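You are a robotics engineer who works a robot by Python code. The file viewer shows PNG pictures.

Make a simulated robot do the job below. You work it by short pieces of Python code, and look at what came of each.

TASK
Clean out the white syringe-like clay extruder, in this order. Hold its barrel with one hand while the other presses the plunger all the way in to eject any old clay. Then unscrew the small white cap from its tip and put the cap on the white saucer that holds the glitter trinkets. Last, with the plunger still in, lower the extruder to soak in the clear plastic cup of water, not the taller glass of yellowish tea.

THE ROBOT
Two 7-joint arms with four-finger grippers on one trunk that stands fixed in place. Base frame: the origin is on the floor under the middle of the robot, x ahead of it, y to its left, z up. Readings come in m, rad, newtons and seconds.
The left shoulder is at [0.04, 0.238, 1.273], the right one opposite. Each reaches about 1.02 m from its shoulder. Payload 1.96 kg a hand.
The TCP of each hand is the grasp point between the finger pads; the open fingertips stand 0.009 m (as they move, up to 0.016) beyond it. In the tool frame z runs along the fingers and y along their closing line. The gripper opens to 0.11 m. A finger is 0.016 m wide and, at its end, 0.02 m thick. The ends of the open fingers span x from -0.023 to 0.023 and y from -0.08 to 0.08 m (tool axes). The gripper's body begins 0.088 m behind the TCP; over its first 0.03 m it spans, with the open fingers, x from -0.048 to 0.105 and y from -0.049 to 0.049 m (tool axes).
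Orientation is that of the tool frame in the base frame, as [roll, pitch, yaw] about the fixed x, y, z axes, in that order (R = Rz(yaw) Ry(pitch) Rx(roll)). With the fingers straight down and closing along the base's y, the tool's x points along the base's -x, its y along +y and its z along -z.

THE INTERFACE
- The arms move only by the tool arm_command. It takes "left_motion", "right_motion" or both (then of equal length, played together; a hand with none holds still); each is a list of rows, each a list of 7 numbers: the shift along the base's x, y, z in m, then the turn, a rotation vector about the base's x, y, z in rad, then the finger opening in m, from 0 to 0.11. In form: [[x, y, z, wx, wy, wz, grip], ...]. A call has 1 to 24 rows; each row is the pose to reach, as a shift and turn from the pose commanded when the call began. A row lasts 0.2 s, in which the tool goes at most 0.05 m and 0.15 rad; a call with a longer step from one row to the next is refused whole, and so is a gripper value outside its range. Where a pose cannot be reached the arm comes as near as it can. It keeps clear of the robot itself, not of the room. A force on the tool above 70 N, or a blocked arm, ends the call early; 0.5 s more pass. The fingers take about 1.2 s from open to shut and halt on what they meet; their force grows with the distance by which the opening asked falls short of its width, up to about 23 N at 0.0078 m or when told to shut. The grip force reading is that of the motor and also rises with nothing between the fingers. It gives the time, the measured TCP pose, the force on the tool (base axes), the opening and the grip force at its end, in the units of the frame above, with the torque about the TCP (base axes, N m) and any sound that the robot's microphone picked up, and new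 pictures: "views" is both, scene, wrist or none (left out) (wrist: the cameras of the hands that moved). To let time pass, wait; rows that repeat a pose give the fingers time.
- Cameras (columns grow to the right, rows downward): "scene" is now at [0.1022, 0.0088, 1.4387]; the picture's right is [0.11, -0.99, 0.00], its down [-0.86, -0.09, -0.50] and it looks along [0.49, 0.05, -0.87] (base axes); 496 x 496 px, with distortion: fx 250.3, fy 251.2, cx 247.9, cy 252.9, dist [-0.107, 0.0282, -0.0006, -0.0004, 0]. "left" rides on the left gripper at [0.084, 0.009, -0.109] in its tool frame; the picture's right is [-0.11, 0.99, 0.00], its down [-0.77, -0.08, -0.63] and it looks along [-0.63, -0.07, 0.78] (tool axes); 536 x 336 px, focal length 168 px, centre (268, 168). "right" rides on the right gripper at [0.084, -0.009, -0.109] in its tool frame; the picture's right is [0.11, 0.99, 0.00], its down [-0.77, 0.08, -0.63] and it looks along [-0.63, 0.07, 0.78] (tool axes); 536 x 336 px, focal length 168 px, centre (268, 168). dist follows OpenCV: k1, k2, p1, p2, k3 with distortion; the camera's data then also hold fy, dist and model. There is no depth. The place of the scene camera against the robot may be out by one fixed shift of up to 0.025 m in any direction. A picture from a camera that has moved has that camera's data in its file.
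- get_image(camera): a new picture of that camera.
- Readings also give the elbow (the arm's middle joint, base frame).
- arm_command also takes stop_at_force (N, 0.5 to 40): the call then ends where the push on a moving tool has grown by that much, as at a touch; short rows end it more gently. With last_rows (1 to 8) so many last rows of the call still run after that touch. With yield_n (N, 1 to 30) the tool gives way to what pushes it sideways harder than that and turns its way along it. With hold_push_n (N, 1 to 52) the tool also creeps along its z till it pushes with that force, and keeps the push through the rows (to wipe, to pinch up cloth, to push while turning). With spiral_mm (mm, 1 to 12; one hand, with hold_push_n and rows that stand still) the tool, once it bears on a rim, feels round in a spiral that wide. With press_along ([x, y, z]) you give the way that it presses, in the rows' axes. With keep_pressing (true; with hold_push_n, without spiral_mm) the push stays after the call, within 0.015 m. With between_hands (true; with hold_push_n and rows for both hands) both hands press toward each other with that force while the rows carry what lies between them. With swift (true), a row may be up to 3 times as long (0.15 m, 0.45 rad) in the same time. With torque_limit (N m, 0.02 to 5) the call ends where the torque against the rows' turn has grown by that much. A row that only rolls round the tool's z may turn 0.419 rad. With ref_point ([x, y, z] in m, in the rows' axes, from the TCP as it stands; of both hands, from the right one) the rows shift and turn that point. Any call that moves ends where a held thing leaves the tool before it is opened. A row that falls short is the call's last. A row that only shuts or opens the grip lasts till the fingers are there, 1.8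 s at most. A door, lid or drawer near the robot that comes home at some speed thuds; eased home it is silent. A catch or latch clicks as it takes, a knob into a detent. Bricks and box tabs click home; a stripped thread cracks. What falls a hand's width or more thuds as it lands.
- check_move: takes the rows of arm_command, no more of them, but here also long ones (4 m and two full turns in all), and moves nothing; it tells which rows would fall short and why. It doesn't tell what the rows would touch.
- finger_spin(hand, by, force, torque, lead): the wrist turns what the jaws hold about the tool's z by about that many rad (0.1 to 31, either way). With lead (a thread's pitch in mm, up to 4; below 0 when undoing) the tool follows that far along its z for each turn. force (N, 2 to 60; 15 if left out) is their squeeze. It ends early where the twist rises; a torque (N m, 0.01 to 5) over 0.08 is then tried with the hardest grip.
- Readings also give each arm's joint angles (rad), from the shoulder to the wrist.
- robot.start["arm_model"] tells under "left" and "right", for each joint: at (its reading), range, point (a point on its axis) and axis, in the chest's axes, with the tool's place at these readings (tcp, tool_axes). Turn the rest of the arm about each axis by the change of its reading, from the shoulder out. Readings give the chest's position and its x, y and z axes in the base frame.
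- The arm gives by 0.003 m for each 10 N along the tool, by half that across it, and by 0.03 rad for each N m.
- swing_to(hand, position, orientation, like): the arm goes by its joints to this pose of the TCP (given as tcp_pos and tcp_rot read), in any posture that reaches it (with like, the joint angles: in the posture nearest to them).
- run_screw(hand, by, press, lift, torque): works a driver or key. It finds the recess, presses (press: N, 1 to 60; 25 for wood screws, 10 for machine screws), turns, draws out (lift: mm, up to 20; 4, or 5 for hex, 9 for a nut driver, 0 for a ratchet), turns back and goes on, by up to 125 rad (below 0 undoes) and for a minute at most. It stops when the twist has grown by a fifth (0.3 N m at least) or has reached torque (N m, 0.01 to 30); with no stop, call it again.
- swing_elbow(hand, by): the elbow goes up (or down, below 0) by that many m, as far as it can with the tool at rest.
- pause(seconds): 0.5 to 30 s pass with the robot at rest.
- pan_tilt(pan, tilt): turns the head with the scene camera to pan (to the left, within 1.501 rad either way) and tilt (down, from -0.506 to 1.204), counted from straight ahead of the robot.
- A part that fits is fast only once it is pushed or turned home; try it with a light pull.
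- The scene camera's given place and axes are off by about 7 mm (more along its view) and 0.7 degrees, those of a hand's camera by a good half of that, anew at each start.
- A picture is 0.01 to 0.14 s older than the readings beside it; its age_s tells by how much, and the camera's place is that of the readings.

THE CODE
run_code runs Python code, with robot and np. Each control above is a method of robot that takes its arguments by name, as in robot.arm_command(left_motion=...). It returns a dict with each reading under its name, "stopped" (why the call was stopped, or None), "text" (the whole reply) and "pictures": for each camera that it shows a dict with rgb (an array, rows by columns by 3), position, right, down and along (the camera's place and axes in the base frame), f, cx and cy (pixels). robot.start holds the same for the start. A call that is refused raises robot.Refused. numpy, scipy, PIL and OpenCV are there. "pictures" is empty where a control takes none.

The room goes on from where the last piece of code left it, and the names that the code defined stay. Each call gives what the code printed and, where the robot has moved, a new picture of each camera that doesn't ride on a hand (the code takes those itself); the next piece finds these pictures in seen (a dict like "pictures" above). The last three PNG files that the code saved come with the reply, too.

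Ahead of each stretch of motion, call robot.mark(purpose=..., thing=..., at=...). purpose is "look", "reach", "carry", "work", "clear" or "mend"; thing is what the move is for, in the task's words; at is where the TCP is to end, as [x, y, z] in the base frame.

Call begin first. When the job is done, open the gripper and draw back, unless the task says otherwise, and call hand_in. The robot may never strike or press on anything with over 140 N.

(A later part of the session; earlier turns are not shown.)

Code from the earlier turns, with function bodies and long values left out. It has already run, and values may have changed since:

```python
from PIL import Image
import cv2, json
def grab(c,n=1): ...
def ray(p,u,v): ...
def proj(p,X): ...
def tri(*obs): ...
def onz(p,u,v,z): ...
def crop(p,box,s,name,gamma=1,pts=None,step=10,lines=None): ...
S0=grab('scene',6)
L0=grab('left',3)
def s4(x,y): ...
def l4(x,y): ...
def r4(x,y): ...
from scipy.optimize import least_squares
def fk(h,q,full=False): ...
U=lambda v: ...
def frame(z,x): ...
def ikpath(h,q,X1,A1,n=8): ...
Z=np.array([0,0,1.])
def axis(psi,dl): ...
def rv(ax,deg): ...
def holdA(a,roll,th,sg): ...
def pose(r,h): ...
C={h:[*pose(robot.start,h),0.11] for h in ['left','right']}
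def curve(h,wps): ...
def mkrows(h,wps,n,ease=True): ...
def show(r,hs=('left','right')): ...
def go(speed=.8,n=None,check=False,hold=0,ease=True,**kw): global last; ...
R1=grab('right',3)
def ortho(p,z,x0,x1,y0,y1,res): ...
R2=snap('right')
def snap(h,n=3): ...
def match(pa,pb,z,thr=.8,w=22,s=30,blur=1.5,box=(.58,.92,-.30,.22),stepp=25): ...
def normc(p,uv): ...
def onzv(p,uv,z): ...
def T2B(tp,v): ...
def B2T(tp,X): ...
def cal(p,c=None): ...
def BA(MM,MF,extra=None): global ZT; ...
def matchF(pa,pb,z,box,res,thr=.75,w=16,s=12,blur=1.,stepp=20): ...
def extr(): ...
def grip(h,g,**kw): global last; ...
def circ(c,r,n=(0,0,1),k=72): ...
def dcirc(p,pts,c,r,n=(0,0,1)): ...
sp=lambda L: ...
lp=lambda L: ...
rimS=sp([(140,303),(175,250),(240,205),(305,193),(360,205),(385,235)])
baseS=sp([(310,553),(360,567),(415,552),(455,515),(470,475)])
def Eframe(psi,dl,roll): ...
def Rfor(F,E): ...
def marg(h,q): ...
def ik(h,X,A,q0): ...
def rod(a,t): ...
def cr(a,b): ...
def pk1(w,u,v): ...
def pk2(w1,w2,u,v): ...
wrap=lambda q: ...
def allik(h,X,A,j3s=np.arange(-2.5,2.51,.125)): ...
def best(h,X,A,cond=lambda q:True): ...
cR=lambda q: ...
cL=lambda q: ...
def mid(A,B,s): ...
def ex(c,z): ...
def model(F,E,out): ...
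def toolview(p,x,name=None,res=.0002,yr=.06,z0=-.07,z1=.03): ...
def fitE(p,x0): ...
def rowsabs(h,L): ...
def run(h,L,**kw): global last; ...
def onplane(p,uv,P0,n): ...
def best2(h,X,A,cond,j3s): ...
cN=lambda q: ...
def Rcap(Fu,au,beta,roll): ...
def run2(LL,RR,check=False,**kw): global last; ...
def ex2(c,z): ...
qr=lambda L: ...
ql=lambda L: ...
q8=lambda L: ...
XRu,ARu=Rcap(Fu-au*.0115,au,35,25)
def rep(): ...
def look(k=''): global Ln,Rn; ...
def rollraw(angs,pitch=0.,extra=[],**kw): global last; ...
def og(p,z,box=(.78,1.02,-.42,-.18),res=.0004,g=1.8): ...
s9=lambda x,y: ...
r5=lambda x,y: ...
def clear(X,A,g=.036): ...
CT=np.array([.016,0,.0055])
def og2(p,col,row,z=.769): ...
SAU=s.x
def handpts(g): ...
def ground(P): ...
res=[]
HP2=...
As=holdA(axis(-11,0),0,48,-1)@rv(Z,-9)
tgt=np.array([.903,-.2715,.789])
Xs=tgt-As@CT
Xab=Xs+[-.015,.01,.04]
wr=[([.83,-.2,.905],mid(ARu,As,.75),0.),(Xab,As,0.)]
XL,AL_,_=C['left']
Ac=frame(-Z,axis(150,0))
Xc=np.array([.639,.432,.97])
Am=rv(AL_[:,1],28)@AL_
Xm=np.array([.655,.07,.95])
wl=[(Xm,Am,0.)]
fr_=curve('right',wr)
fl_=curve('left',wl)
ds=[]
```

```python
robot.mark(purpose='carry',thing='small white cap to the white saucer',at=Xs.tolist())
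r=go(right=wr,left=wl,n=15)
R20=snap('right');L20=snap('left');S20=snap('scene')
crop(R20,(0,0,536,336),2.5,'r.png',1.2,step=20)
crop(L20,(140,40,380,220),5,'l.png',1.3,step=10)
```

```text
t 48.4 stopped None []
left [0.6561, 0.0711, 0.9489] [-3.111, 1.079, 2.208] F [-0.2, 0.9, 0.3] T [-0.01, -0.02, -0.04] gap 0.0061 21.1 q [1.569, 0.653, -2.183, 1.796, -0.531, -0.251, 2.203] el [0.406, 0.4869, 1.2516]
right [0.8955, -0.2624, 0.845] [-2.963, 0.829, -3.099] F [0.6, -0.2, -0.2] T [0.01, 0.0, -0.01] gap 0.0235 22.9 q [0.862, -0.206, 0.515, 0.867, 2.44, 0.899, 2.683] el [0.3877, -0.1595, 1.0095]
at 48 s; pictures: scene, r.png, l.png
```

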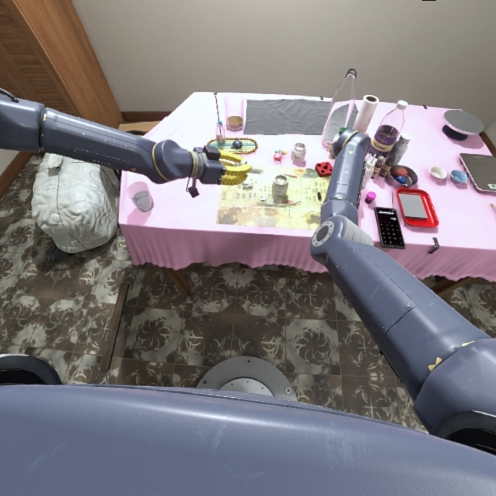

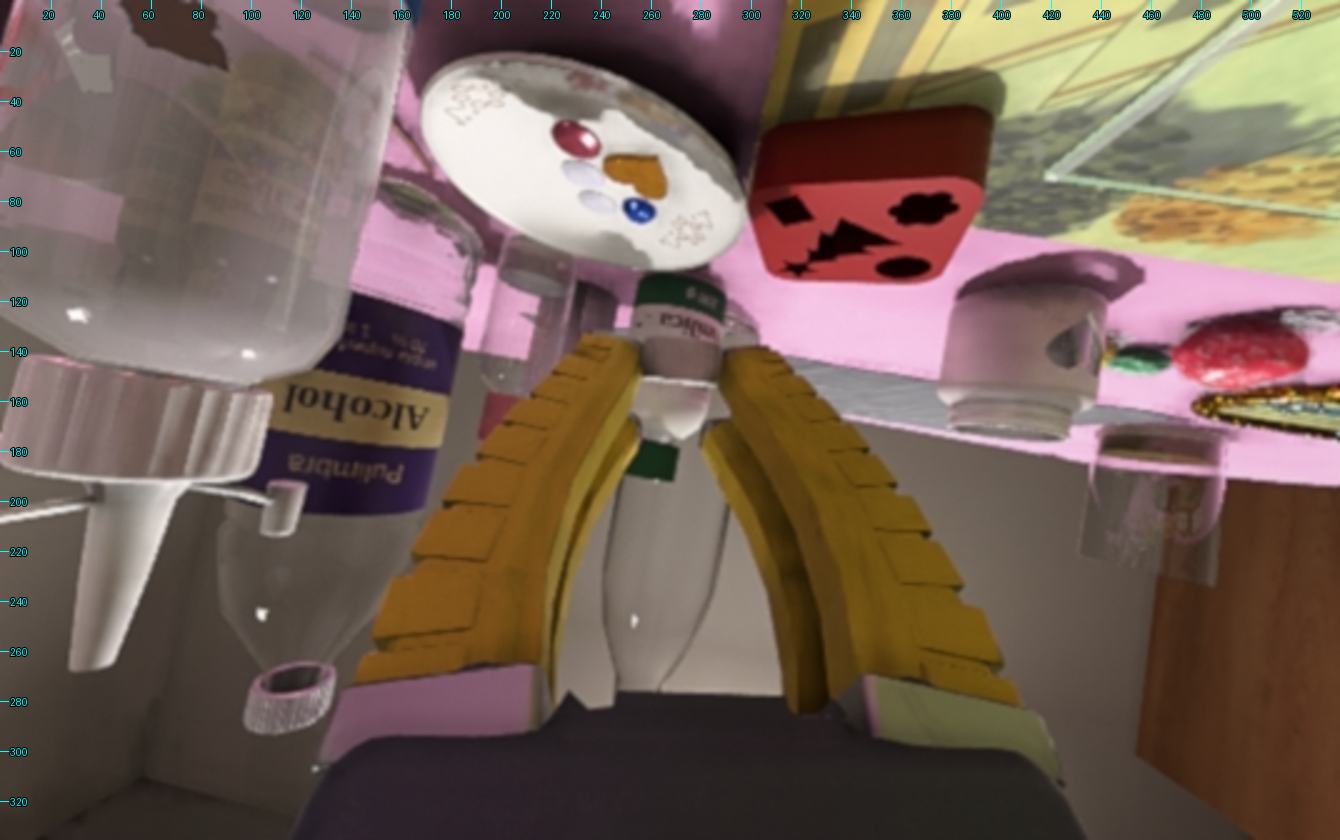

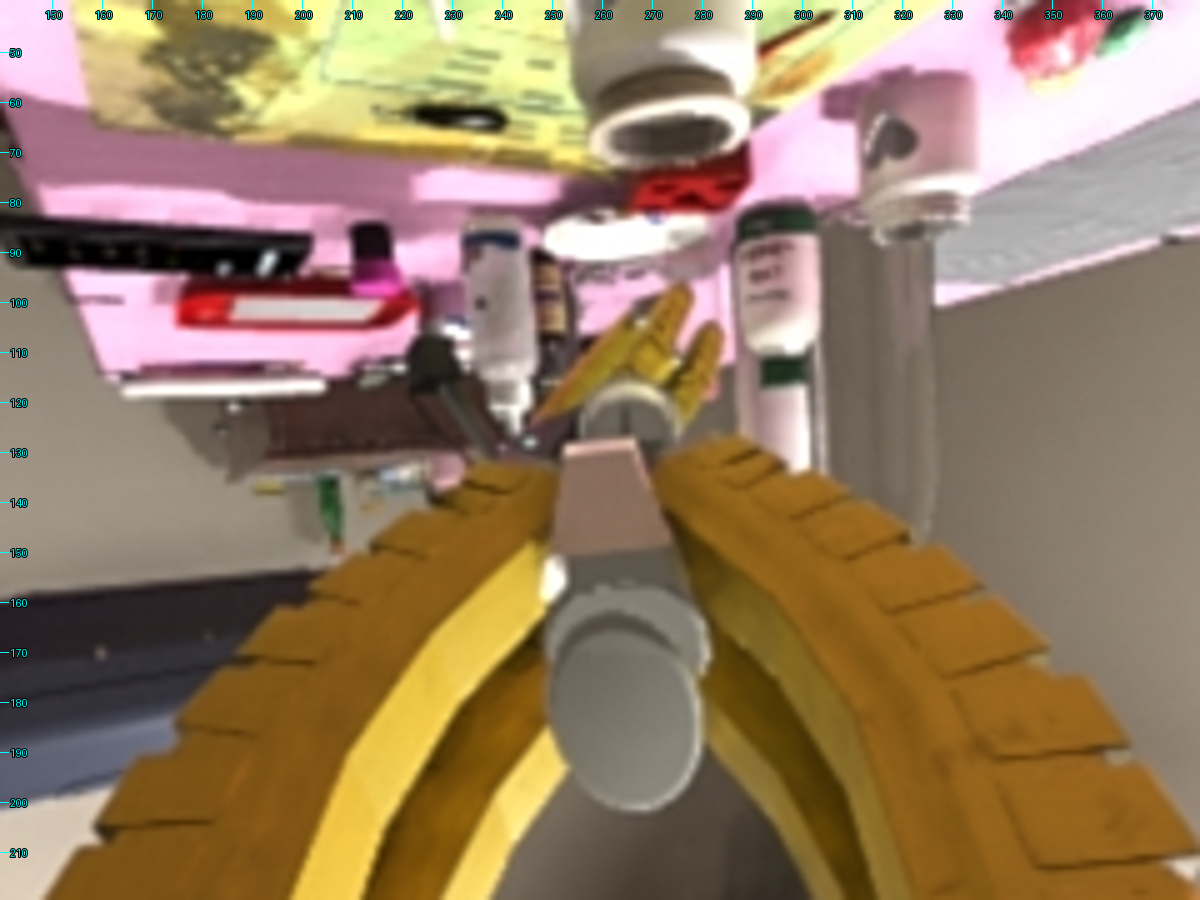

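```python
c20=cal(R20); r25=lambda x,y:(c20,x/2.5-.5,y/2.5-.5)
print('tab',*tri(r25(280,533),r5(630,478))); print('nozzle',*tri(r25(92,668),r5(524,468)))
print('red',*tri(r25(576,138),og2(R1,329,346),og2(R2,323,351))); print('blue',*tri(r25(639,210),og2(R2,281,267))); print('heart',*tri(r25(640,174),og2(R2,275,322)))
print('die top',[onz(*r25(*u),.782) for u in [(750,200),(770,183),(770,278),(985,185)]])
pr=[r25(*u)[1:] for u in [(421,112),(450,65),(510,52),(620,77),(710,140),(749,215),(720,258),(660,270),(560,251),(460,190)]]
s=least_squares(lambda x:dcirc(c20,pr,x[:3],.0552),SAU[:3],x_scale=.01); print(s.x,np.abs(s.fun).max())
tab=tri(r25(280,533),r5(630,478))[0]
for X in (Xab,Xs): print('tab in tool',B2T((X,As),tab),'bottle',B2T((X,As),[.82,-.348,.86]))
crop(c20,(150,0,340,170),6,'r.png',1.3,lines=[circ([.903,-.2715,.768],.0125),circ(SAU[:3],SAU[3]),circ(T2B(R20['tool'],CT),.0125)])
```

```text
tab [ 0.8511 -0.3462  0.8915] [array([-2.3, -0.6]), array([0.8, 0.7])]
nozzle [ 0.827  -0.3508  0.9106] [array([-3.5, -0.3]), array([0.8, 0.8])]
red [ 0.8853 -0.3126  0.7636] [array([-1.8,  1.9]), array([ 0.3, -0.4]), array([ 1.4, -0.1])]
blue [ 0.9127 -0.2921  0.7679] [array([-0.5,  1.3]), array([ 0.6, -0.7])]
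heart [ 0.8902 -0.2895  0.7683] [array([-0.5,  1.6]), array([ 0.6, -0.8])]
die top [array([ 0.8703, -0.2526,  0.782 ]), array([ 0.8616, -0.2488,  0.782 ]), array([ 0.9172, -0.2362,  0.782 ]), array([ 0.8492, -0.2012,  0.782 ])]
[ 0.8996 -0.3055  0.7733] 0.70349831608635
tab in tool [-0.0025 -0.0943 -0.0512] bottle [ 0.0418 -0.095  -0.0526]
tab in tool [-0.022  -0.0903 -0.0903] bottle [ 0.0223 -0.0911 -0.0917]
at 48 s; pictures: r.png
```

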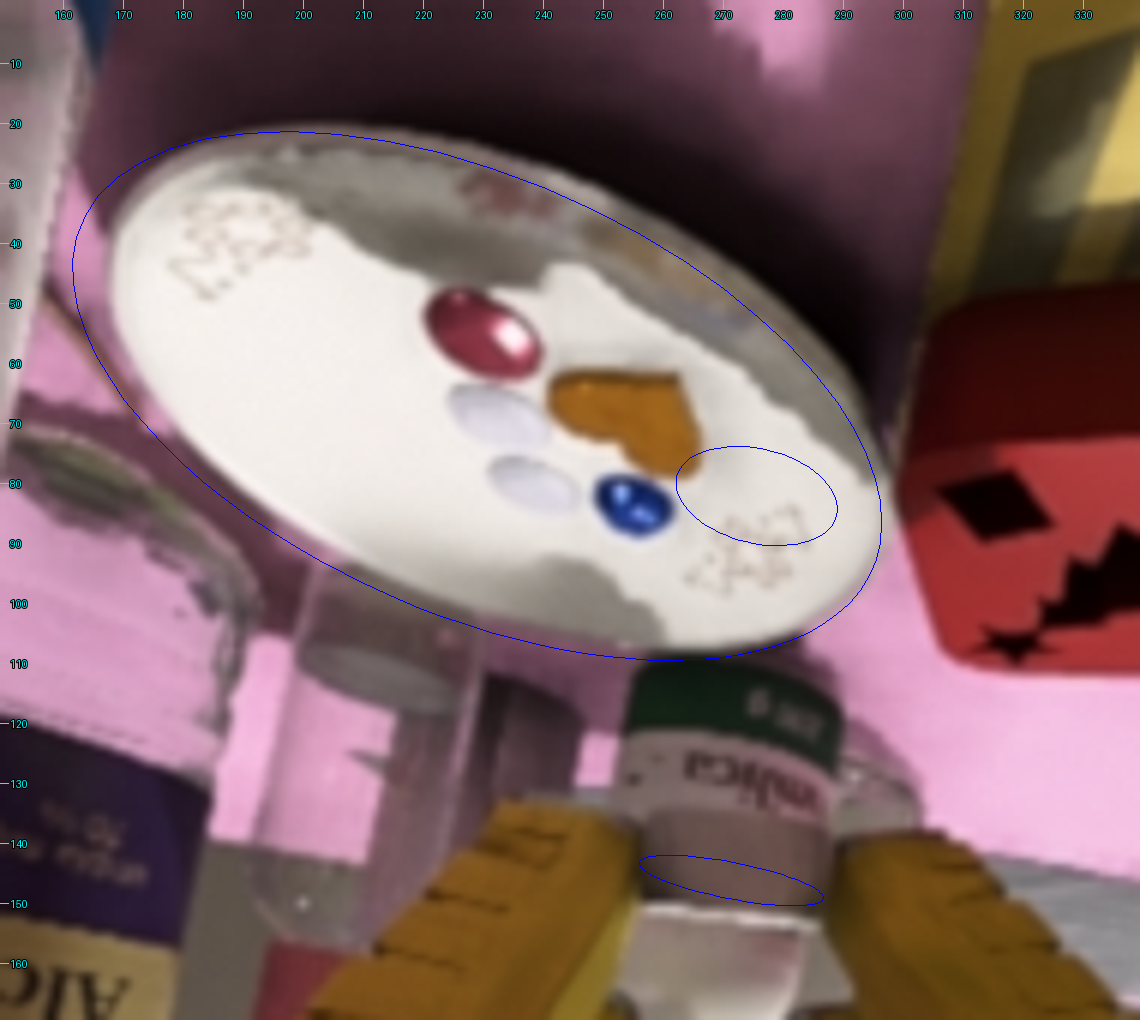

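```python
tgt=np.array([.905,-.2752,.792]); Xs=tgt-As@CT
go(right=[(Xs,As,0.),(Xs-[0,0,.008],As,0)],check=True)
r=go(right=[(Xs+[-.003,.002,.018],As,0.),(Xs,As,0.)],n=8,ease=False,stop_at_force=3)
R21=snap('right');L21=snap('left')
crop(R21,(170,70,380,200),6,'r.png',.9,step=10)
crop(L21,(200,55,320,135),9,'l.png',1.3,step=10)
```

```text
3 every row is in reach
t 50.5 stopped None []
left [0.6563, 0.0709, 0.9491] [-3.111, 1.079, 2.208] F [0.7, -0.1, -0.7] T [-0.02, 0.01, 0.01] gap 0.0061 21.5 q [1.569, 0.653, -2.183, 1.794, -0.531, -0.251, 2.203] el [0.406, 0.4869, 1.2516]
right [0.9131, -0.2758, 0.8082] [-2.963, 0.826, -3.1] F [-0.3, 0.0, 0.2] T [0.03, -0.02, 0.02] gap 0.0235 23.1 q [0.946, -0.141, 0.604, 0.581, 2.402, 0.679, 2.81] el [0.4167, -0.1952, 1.0391]
at 51 s; pictures: scene, r.png, l.png
```

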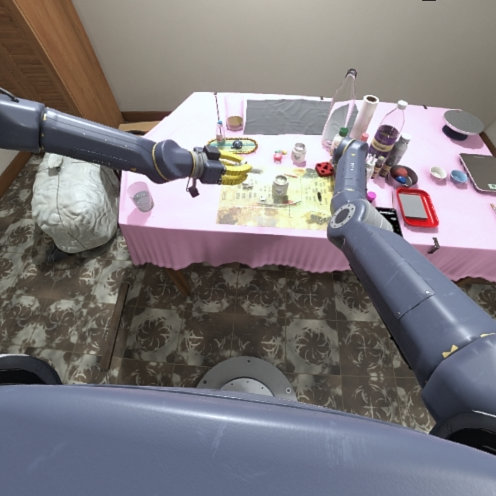

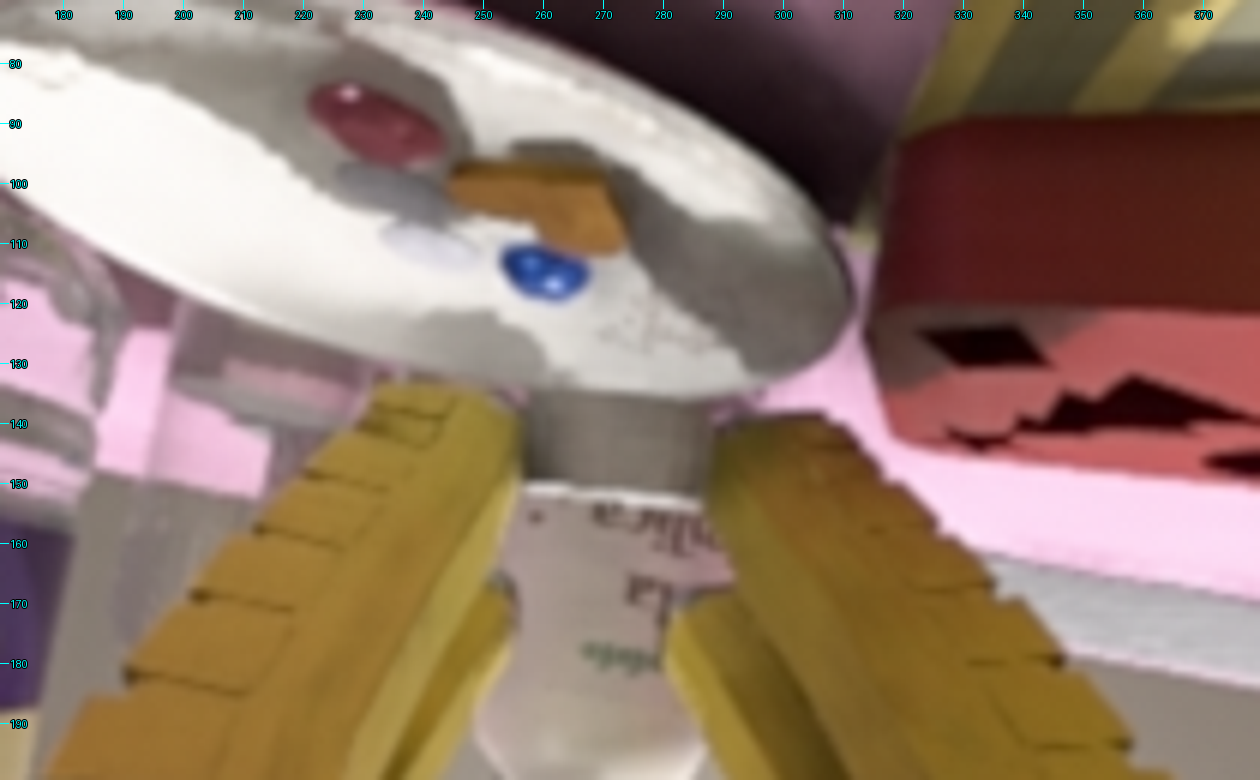

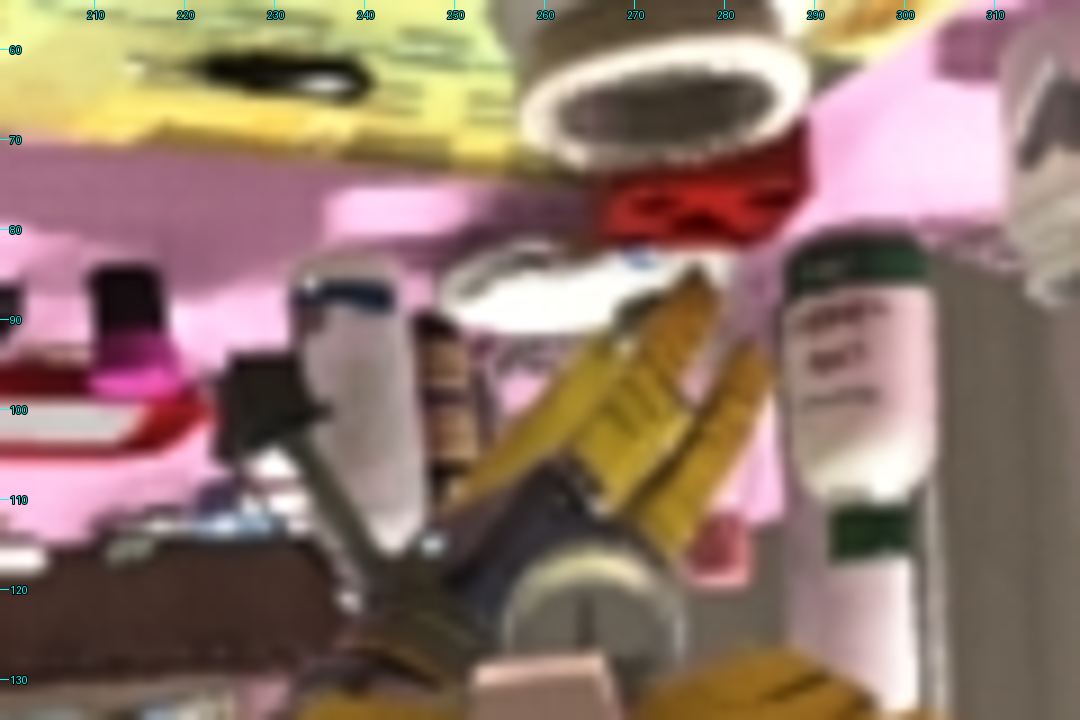

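```python
Xs2=Xs+[-.001,0,-.008]
r=go(right=[(Xs2,As,0.)],n=3,ease=False,stop_at_force=2.5)
R22=snap('right'); crop(R22,(170,70,380,200),5,'r0.png',.9,step=10)
robot.mark(purpose='clear',thing='small white cap',at=Xs2.tolist())
r=grip('right',.030)
R23=snap('right');L23=snap('left')
crop(R23,(170,70,380,200),5,'r.png',.9,step=10)
crop(L23,(200,55,320,135),7,'l.png',1.3,step=10)
```

```text
t 51.9 stopped stopped in row 3 (right hand): the force on the tool changed by as much as was asked; the commanded pose now lies on the row's line, as far along as the tool got []
left [0.6563, 0.0708, 0.9491] [-3.111, 1.079, 2.208] F [0.1, 0.7, -0.8] T [0.01, 0.01, 0.01] gap 0.0061 21.6 q [1.569, 0.653, -2.183, 1.794, -0.531, -0.251, 2.203] el [0.406, 0.4869, 1.2516]
right [0.9127, -0.2766, 0.803] [-2.964, 0.826, -3.1] F [0.1, 0.5, 2.1] T [0.04, 0.0, -0.02] gap 0.0235 22.7 q [0.948, -0.134, 0.609, 0.56, 2.4, 0.658, 2.822] el [0.412, -0.1954, 1.0378]
t 52.7 stopped None []
right [0.9126, -0.2765, 0.8028] [-2.968, 0.828, -3.101] F [-0.7, -0.3, 0.0] T [0.01, 0.04, 0.02] gap 0.0319 4.0 q [0.946, -0.136, 0.609, 0.56, 2.4, 0.66, 2.822] el [0.413, -0.1953, 1.0363]
at 53 s; pictures: scene, r0.png, r.png, l.png
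```

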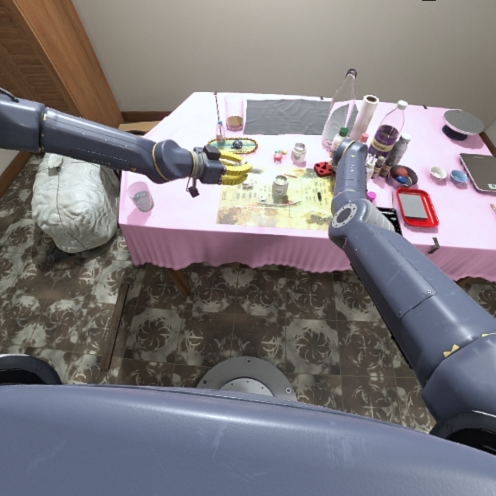

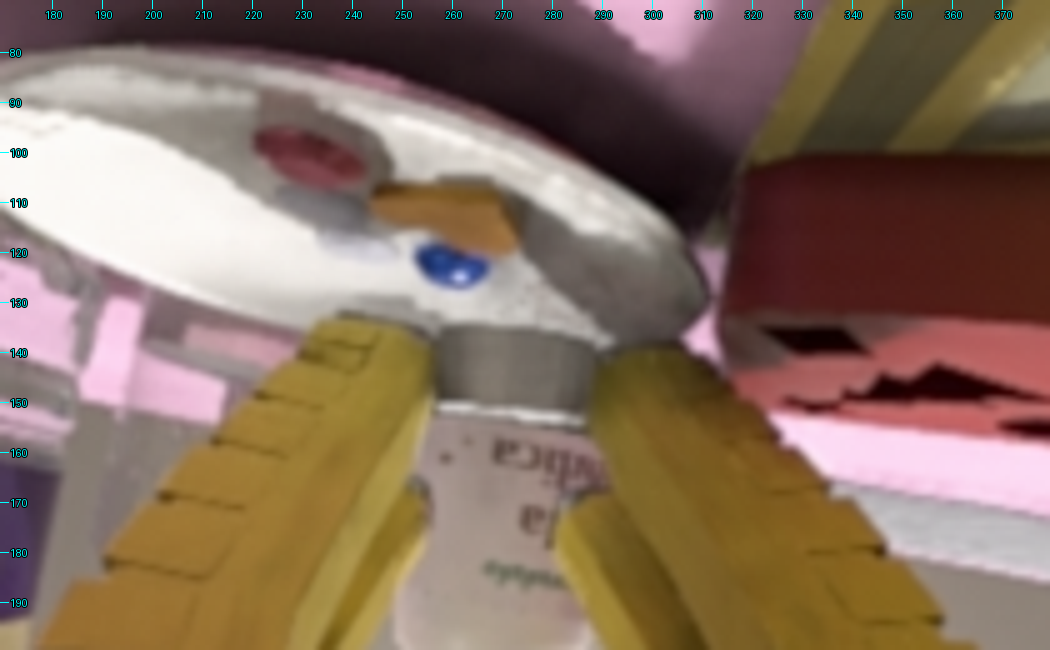

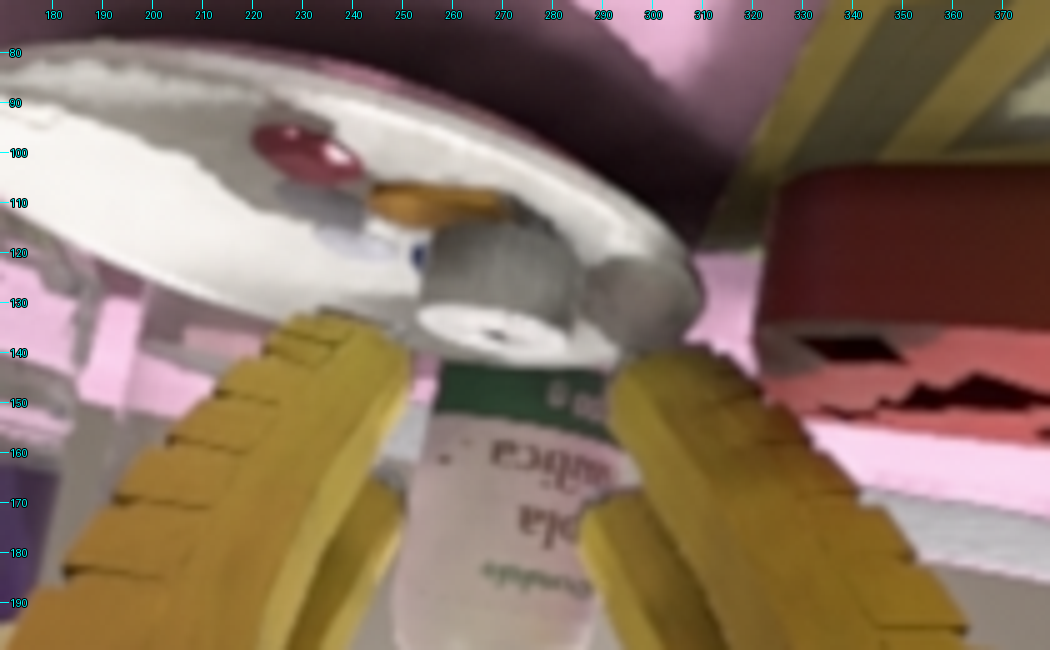

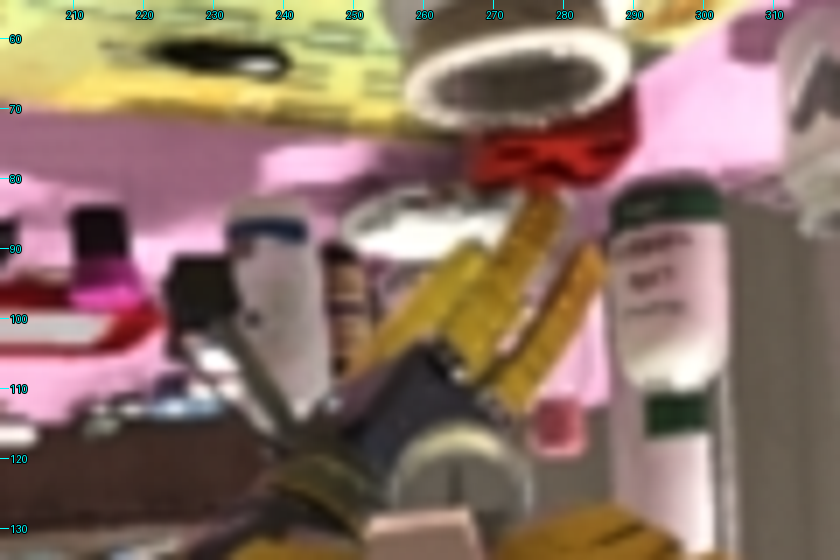

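```python
X=C['right'][0]
Ar=holdA(axis(-5,0),0,30,-1)
wr=[(X+[-.004,.001,.03],As,.03),(X+[-.04,.02,.10],As,.03),([.78,-.23,.97],mid(As,Ar,.6),.06),([.68,-.25,.99],Ar,.09)]
Xc=np.array([.639,.43,.96]); Ac=frame(-Z,axis(140,0))
wl=[([.645,.28,.985],mid(Am,Ac,.7),0.),(Xc,Ac,0.)]
t=robot.check_move(left_motion=mkrows('left',wl+[(Xc-[0,0,.11],Ac,0)],20))['text']; print(t)
t2=robot.check_move(left_motion=mkrows('left',wl,16),right_motion=mkrows('right',wr,16))['text']; print(t2)
if 'every row' in t and 'every row' in t2:
    robot.mark(purpose='carry',thing='clay extruder to the clear plastic cup of water',at=Xc.tolist())
    r=go(left=wl,right=wr,n=16)
    R24=snap('right');L24=snap('left');S24=snap('scene',5)
    crop(R24,(130,40,400,220),4,'r.png',1.2,step=20)
    crop(L24,(180,40,360,210),6,'l.png',1.5,step=10)
    crop(S24,(80,110,190,230),8,'s.png',1.6,step=10)
```

```text
every row is in reach
every row is in reach
t 58.7 stopped None []
left [0.6401, 0.4305, 0.9584] [-3.14, -0.004, 2.446] F [-0.3, 0.2, 0.2] T [0.02, 0.0, -0.01] gap 0.0061 21.0 q [1.67, 0.894, -1.977, 1.445, 2.114, -1.492, 0.258] el [0.3397, 0.5647, 1.2901]
right [0.6783, -0.2499, 0.9898] [3.14, 0.527, 3.057] F [0.2, 0.4, 0.0] T [-0.02, -0.01, 0.01] gap 0.0916 1.7 q [0.634, -0.063, 0.07, 1.85, 2.009, 2.541, 2.093] el [0.332, -0.214, 0.9347]
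at 59 s; pictures: scene, r.png, l.png, s.png
```

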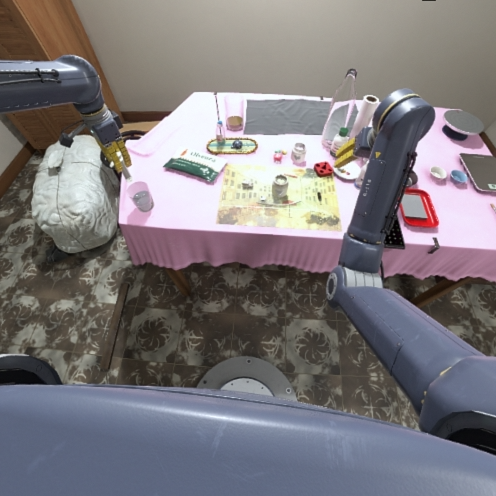

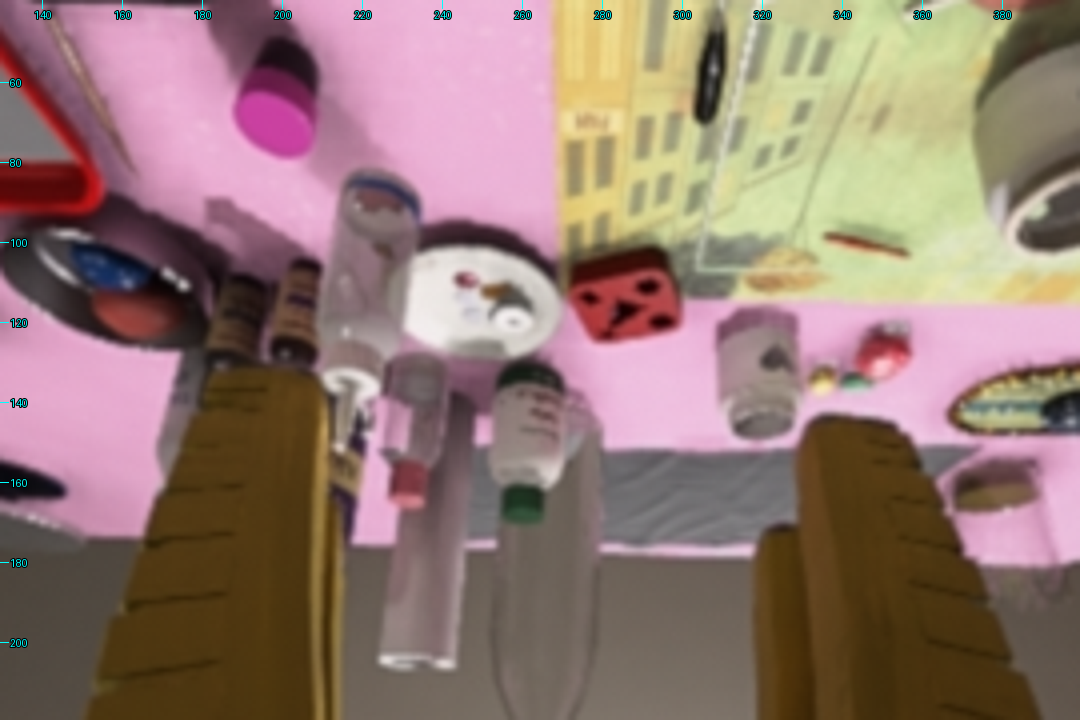

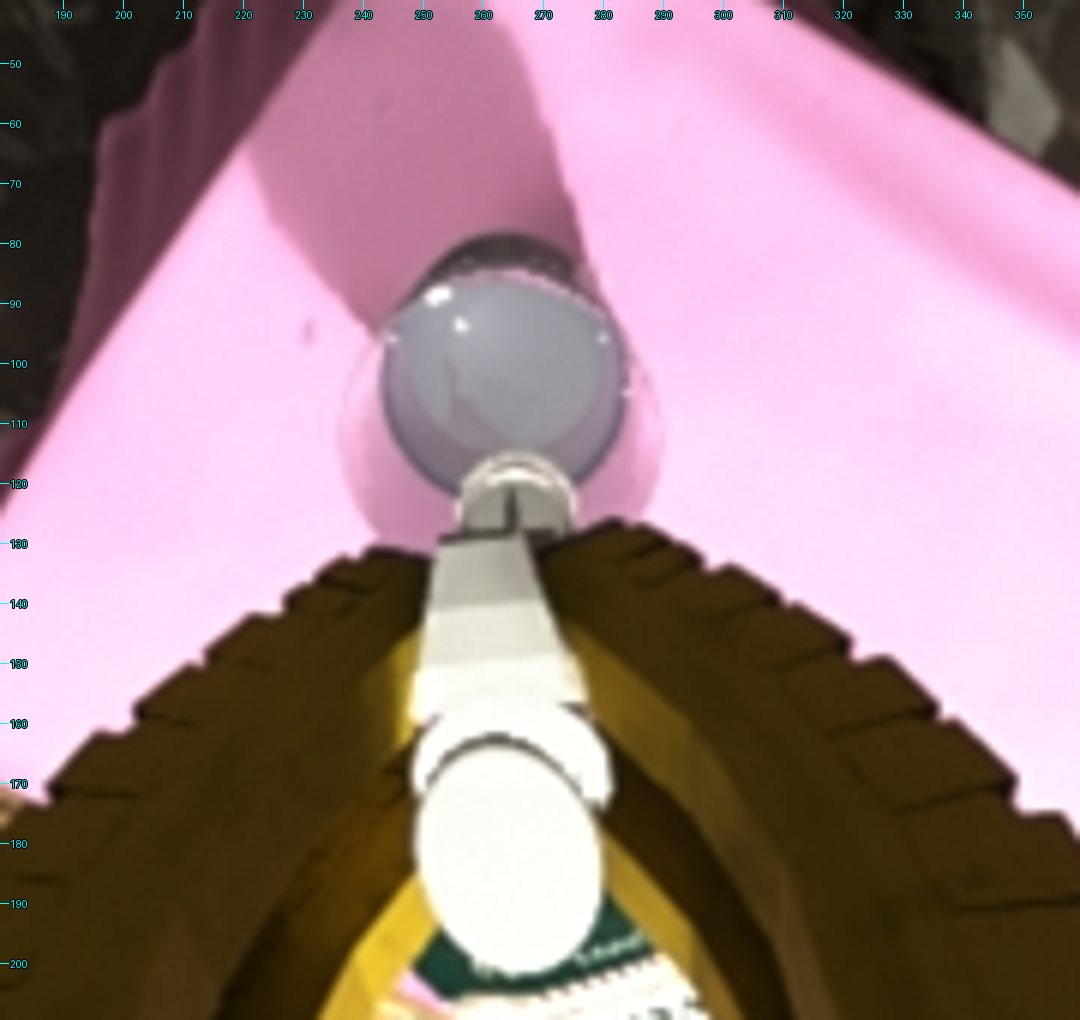

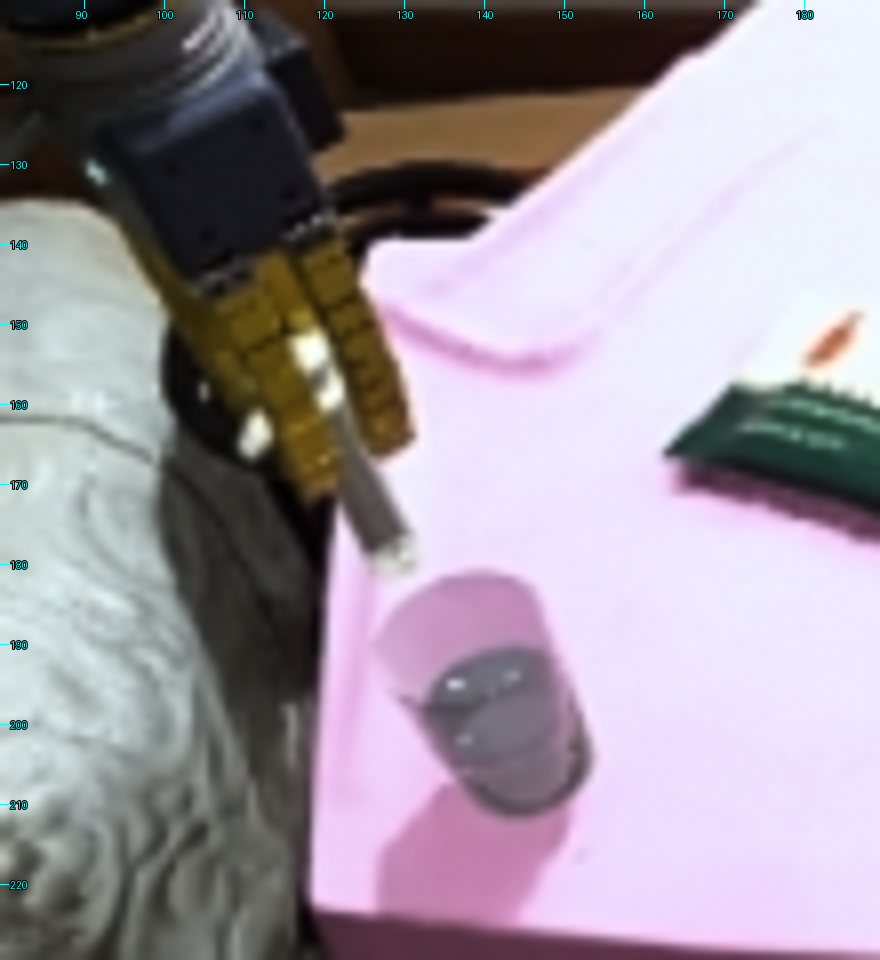

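```python
l6=lambda L:[(180+x/6-.5,40+y/6-.5) for x,y in L]
rim24=l6([(338,430),(350,490),(385,543),(346,385),(372,337),(663,440),(650,495),(630,522),(650,385),(500,270)])
base24=l6([(505,231),(470,240),(545,240),(440,262),(570,258)]); wat24=l6([(381,375),(400,440),(450,493),(626,385),(610,445),(575,485)])
cl24=cal(L24); cs=cal(S0); cl0=cal(L0); tl=L24['tool']
tip=T2B(tl,[0,0,.066]); print('tip in scene',proj(cal(S24),tip),'seen',(80+392/8-.5,110+553/8-.5),' in left',proj(cl24,tip),'seen',(265.7,125))
def f(x): return np.r_[dcirc(cl24,rim24,x[:3],x[3]),dcirc(cl24,base24,[x[0],x[1],.762],x[4]),dcirc(cl24,wat24,[x[0],x[1],x[5]],x[4]-.001+(x[3]-x[4])*(x[5]-.762)/(x[2]-.762)),
   dcirc(cs,np.array(rimS)+x[6:8],x[:3],x[3]),dcirc(cs,np.array(baseS)+x[6:8],[x[0],x[1],.762],x[4]),x[6:8]*.3]
s=least_squares(f,[.639,.43,.85,.036,.028,.81,0,0],x_scale=[.01]*6+[1,1]); print(s.x,np.abs(s.fun).max()); CUP=s.x
print('cup in tool',B2T(tl,CUP[:3]))
crop(cl24,(210,60,320,150),9,'l.png',2,lines=[circ(CUP[:3],CUP[3]),circ([*CUP[:2],.762],CUP[4]),circ(tip,.0108)])
```

```text
tip in scene [130.3941 179.4535] seen (128.5, 178.625)  in left [264.6962 126.6234] seen (265.7, 125)
[ 0.6389  0.4275  0.8511  0.0355  0.0266  0.8127 -0.8206  0.1338] 0.632963354608688
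cup in tool [-0.0014 -0.0029  0.1073]
at 59 s; pictures: l.png
```

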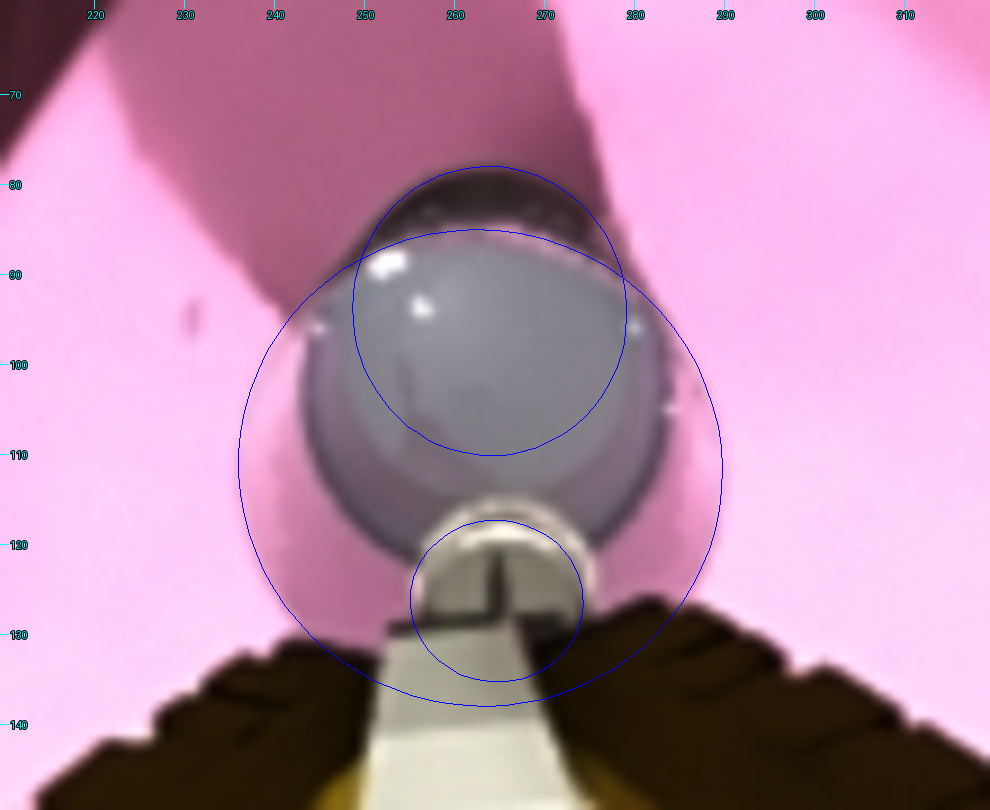

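```python
Xd=C['left'][0]+Ac@[-.002,-.0036,0]; Xd[2]=.872
robot.mark(purpose='carry',thing='clay extruder into the clear plastic cup of water',at=Xd.tolist())
r=go(left=[(np.r_[Xd[:2],.93],Ac,0.),(Xd,Ac,0.)],n=8)
L25=snap('left');S25=snap('scene',5)
crop(cal(L25),(190,70,340,210),7,'l.png',1.6,lines=[circ(CUP[:3],CUP[3])])
crop(S25,(95,140,175,225),10,'s.png',1.6,step=10)
```

```text
t 60.7 stopped None []
left [0.6399, 0.4256, 0.8706] [-3.14, -0.004, 2.446] F [-1.1, 0.7, -0.3] T [0.0, -0.03, 0.03] gap 0.0061 21.4 q [1.524, 0.852, -1.983, 1.375, 2.005, -1.33, 0.197] el [0.3561, 0.5517, 1.2438]
right [0.6785, -0.2498, 0.9897] [3.139, 0.527, 3.056] F [0.0, 0.0, -0.4] T [0.06, -0.02, 0.0] gap 0.0916 1.6 q [0.634, -0.063, 0.07, 1.85, 2.007, 2.541, 2.093] el [0.3283, -0.2137, 0.9372]
at 61 s; pictures: scene, l.png, s.png
```

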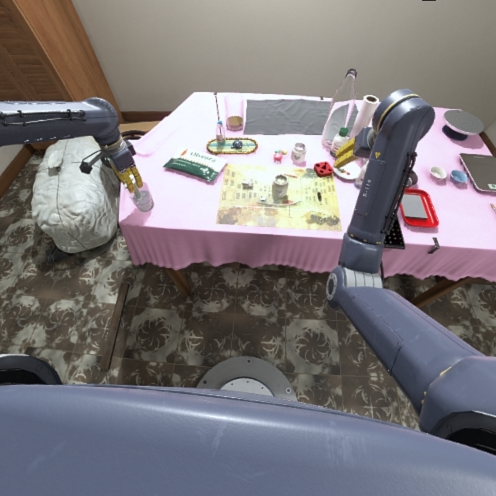

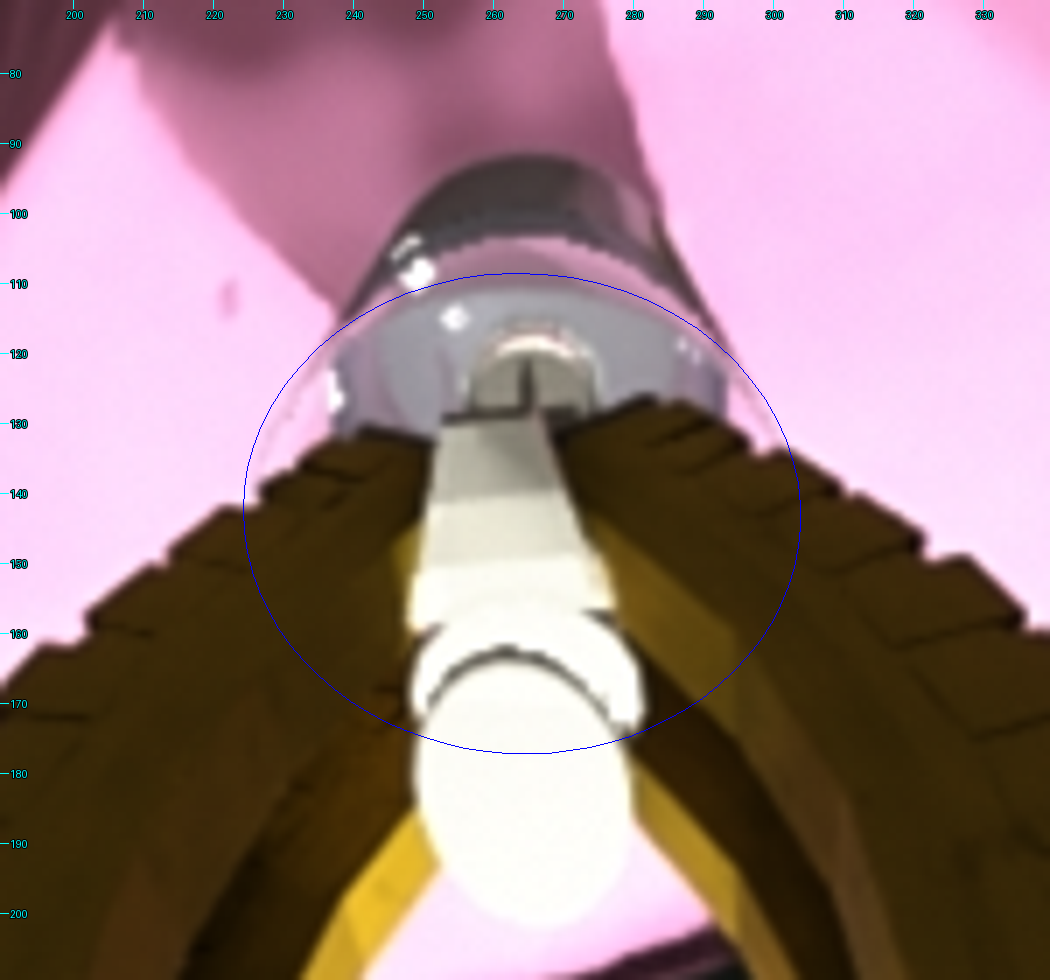

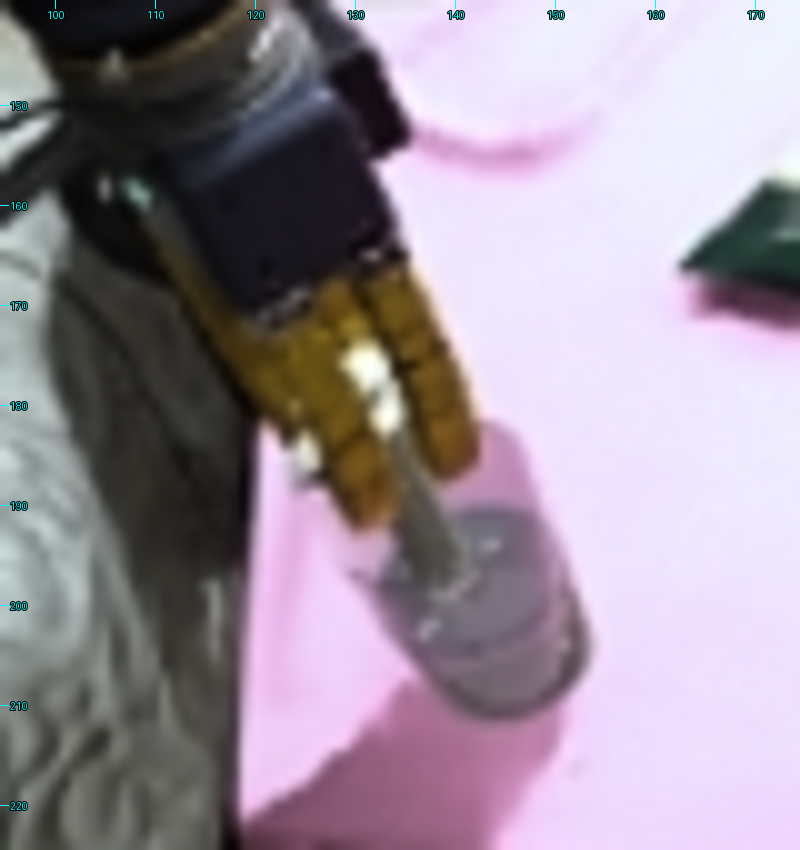

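```python
def vview(p,c,res=.0003,w=.06,z0=.745,z1=.93,g=2):
    q=cal(p); d=U(np.r_[(np.array(c[:2])-q['position'][:2]),0]); rt=np.cross(d,Z)
    ss=np.arange(-w,w,res); zs=np.arange(z1,z0,-res); S_,Z_=np.meshgrid(ss,zs)
    uv=proj(q,np.r_[c[:2],0]+S_.reshape(-1,1)*rt+Z_.reshape(-1,1)*Z).astype(np.float32)
    im=cv2.remap((255*(p['rgb']/255)**g).astype(np.float32),uv[:,0].reshape(S_.shape),uv[:,1].reshape(S_.shape),cv2.INTER_CUBIC).clip(0,255).astype(np.uint8)
    im[::3,int(round(w/res))]=(0,255,255); return im
Image.fromarray(np.hstack([vview(p,CUP,z0=.72,z1=.99) for p in (S0,S24,S25)])).save('o.png')
```

```text
at 61 s; pictures: o.png
```

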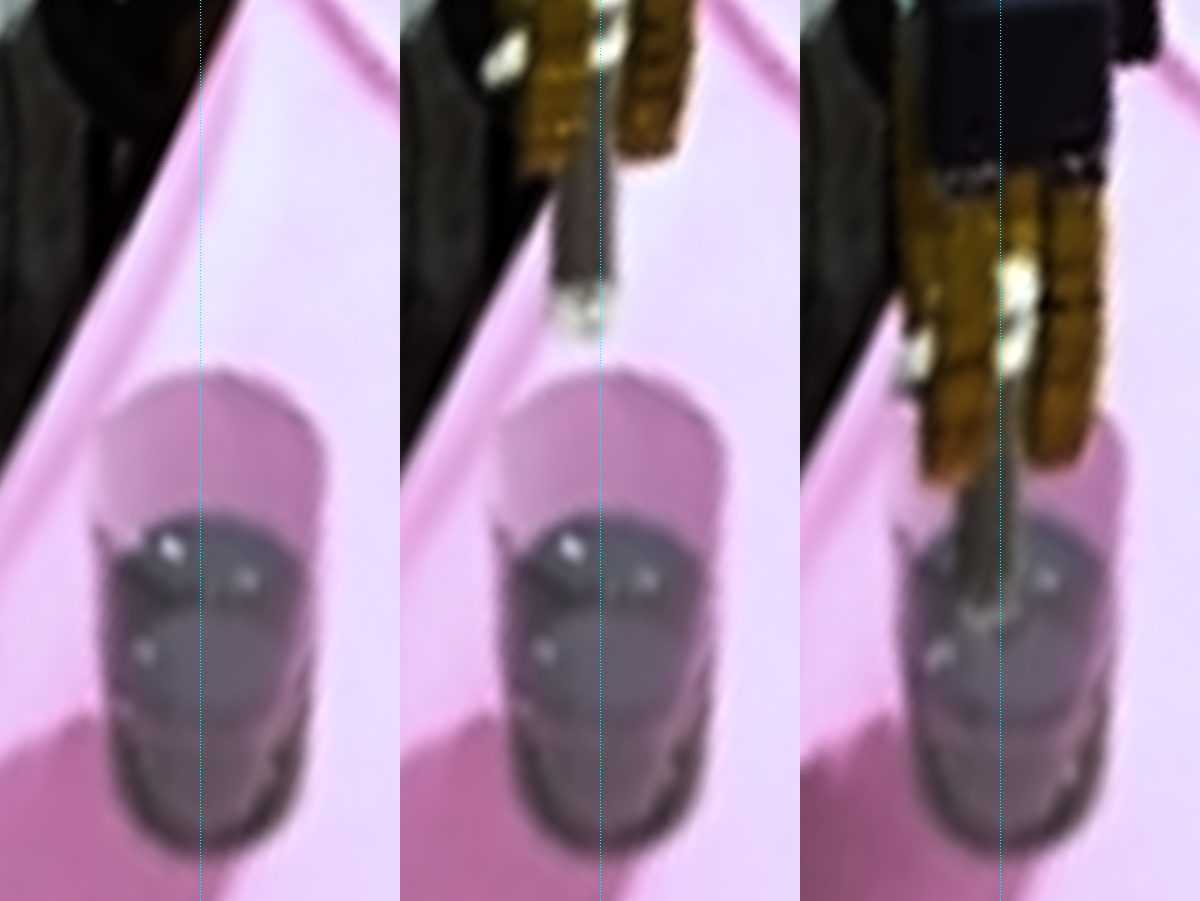

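```python
Xd2=C['left'][0]+Ac@[-.0056,0,.0025]
r=run('left',[(C['left'][0]*.5+Xd2*.5,Ac,0.),(Xd2,Ac,0.)])
S26=snap('scene',4)
r=grip('left',.012)
S27=snap('scene',4); L27=snap('left')
Image.fromarray(np.hstack([vview(p,CUP,z0=.72,z1=.95) for p in (S25,S26,S27)])).save('o.png')
crop(L27,(190,70,340,210),6,'l.png',1.6)
```

```text
t 61.6 stopped None []
left [0.6446, 0.4229, 0.8685] [-3.14, -0.004, 2.446] F [-0.3, 0.0, 0.3] T [0.01, -0.04, -0.02] gap 0.0061 20.8 q [1.517, 0.836, -1.979, 1.356, 2.009, -1.33, 0.192] el [0.3611, 0.5456, 1.2419]
right [0.6784, -0.2498, 0.9897] [3.139, 0.527, 3.056] F [-0.5, 0.2, 0.0] T [0.0, 0.02, 0.02] gap 0.0916 1.7 q [0.634, -0.063, 0.07, 1.85, 2.007, 2.541, 2.093] el [0.3283, -0.2137, 0.9372]
t 63.0 stopped None []
left [0.6445, 0.4227, 0.8684] [-3.138, -0.004, 2.446] F [0.7, -0.3, -0.5] T [0.01, 0.06, 0.0] gap 0.018 13.2 q [1.517, 0.836, -1.979, 1.356, 2.011, -1.33, 0.192] el [0.3555, 0.5461, 1.2395]
at 63 s; pictures: scene, o.png, l.png
```

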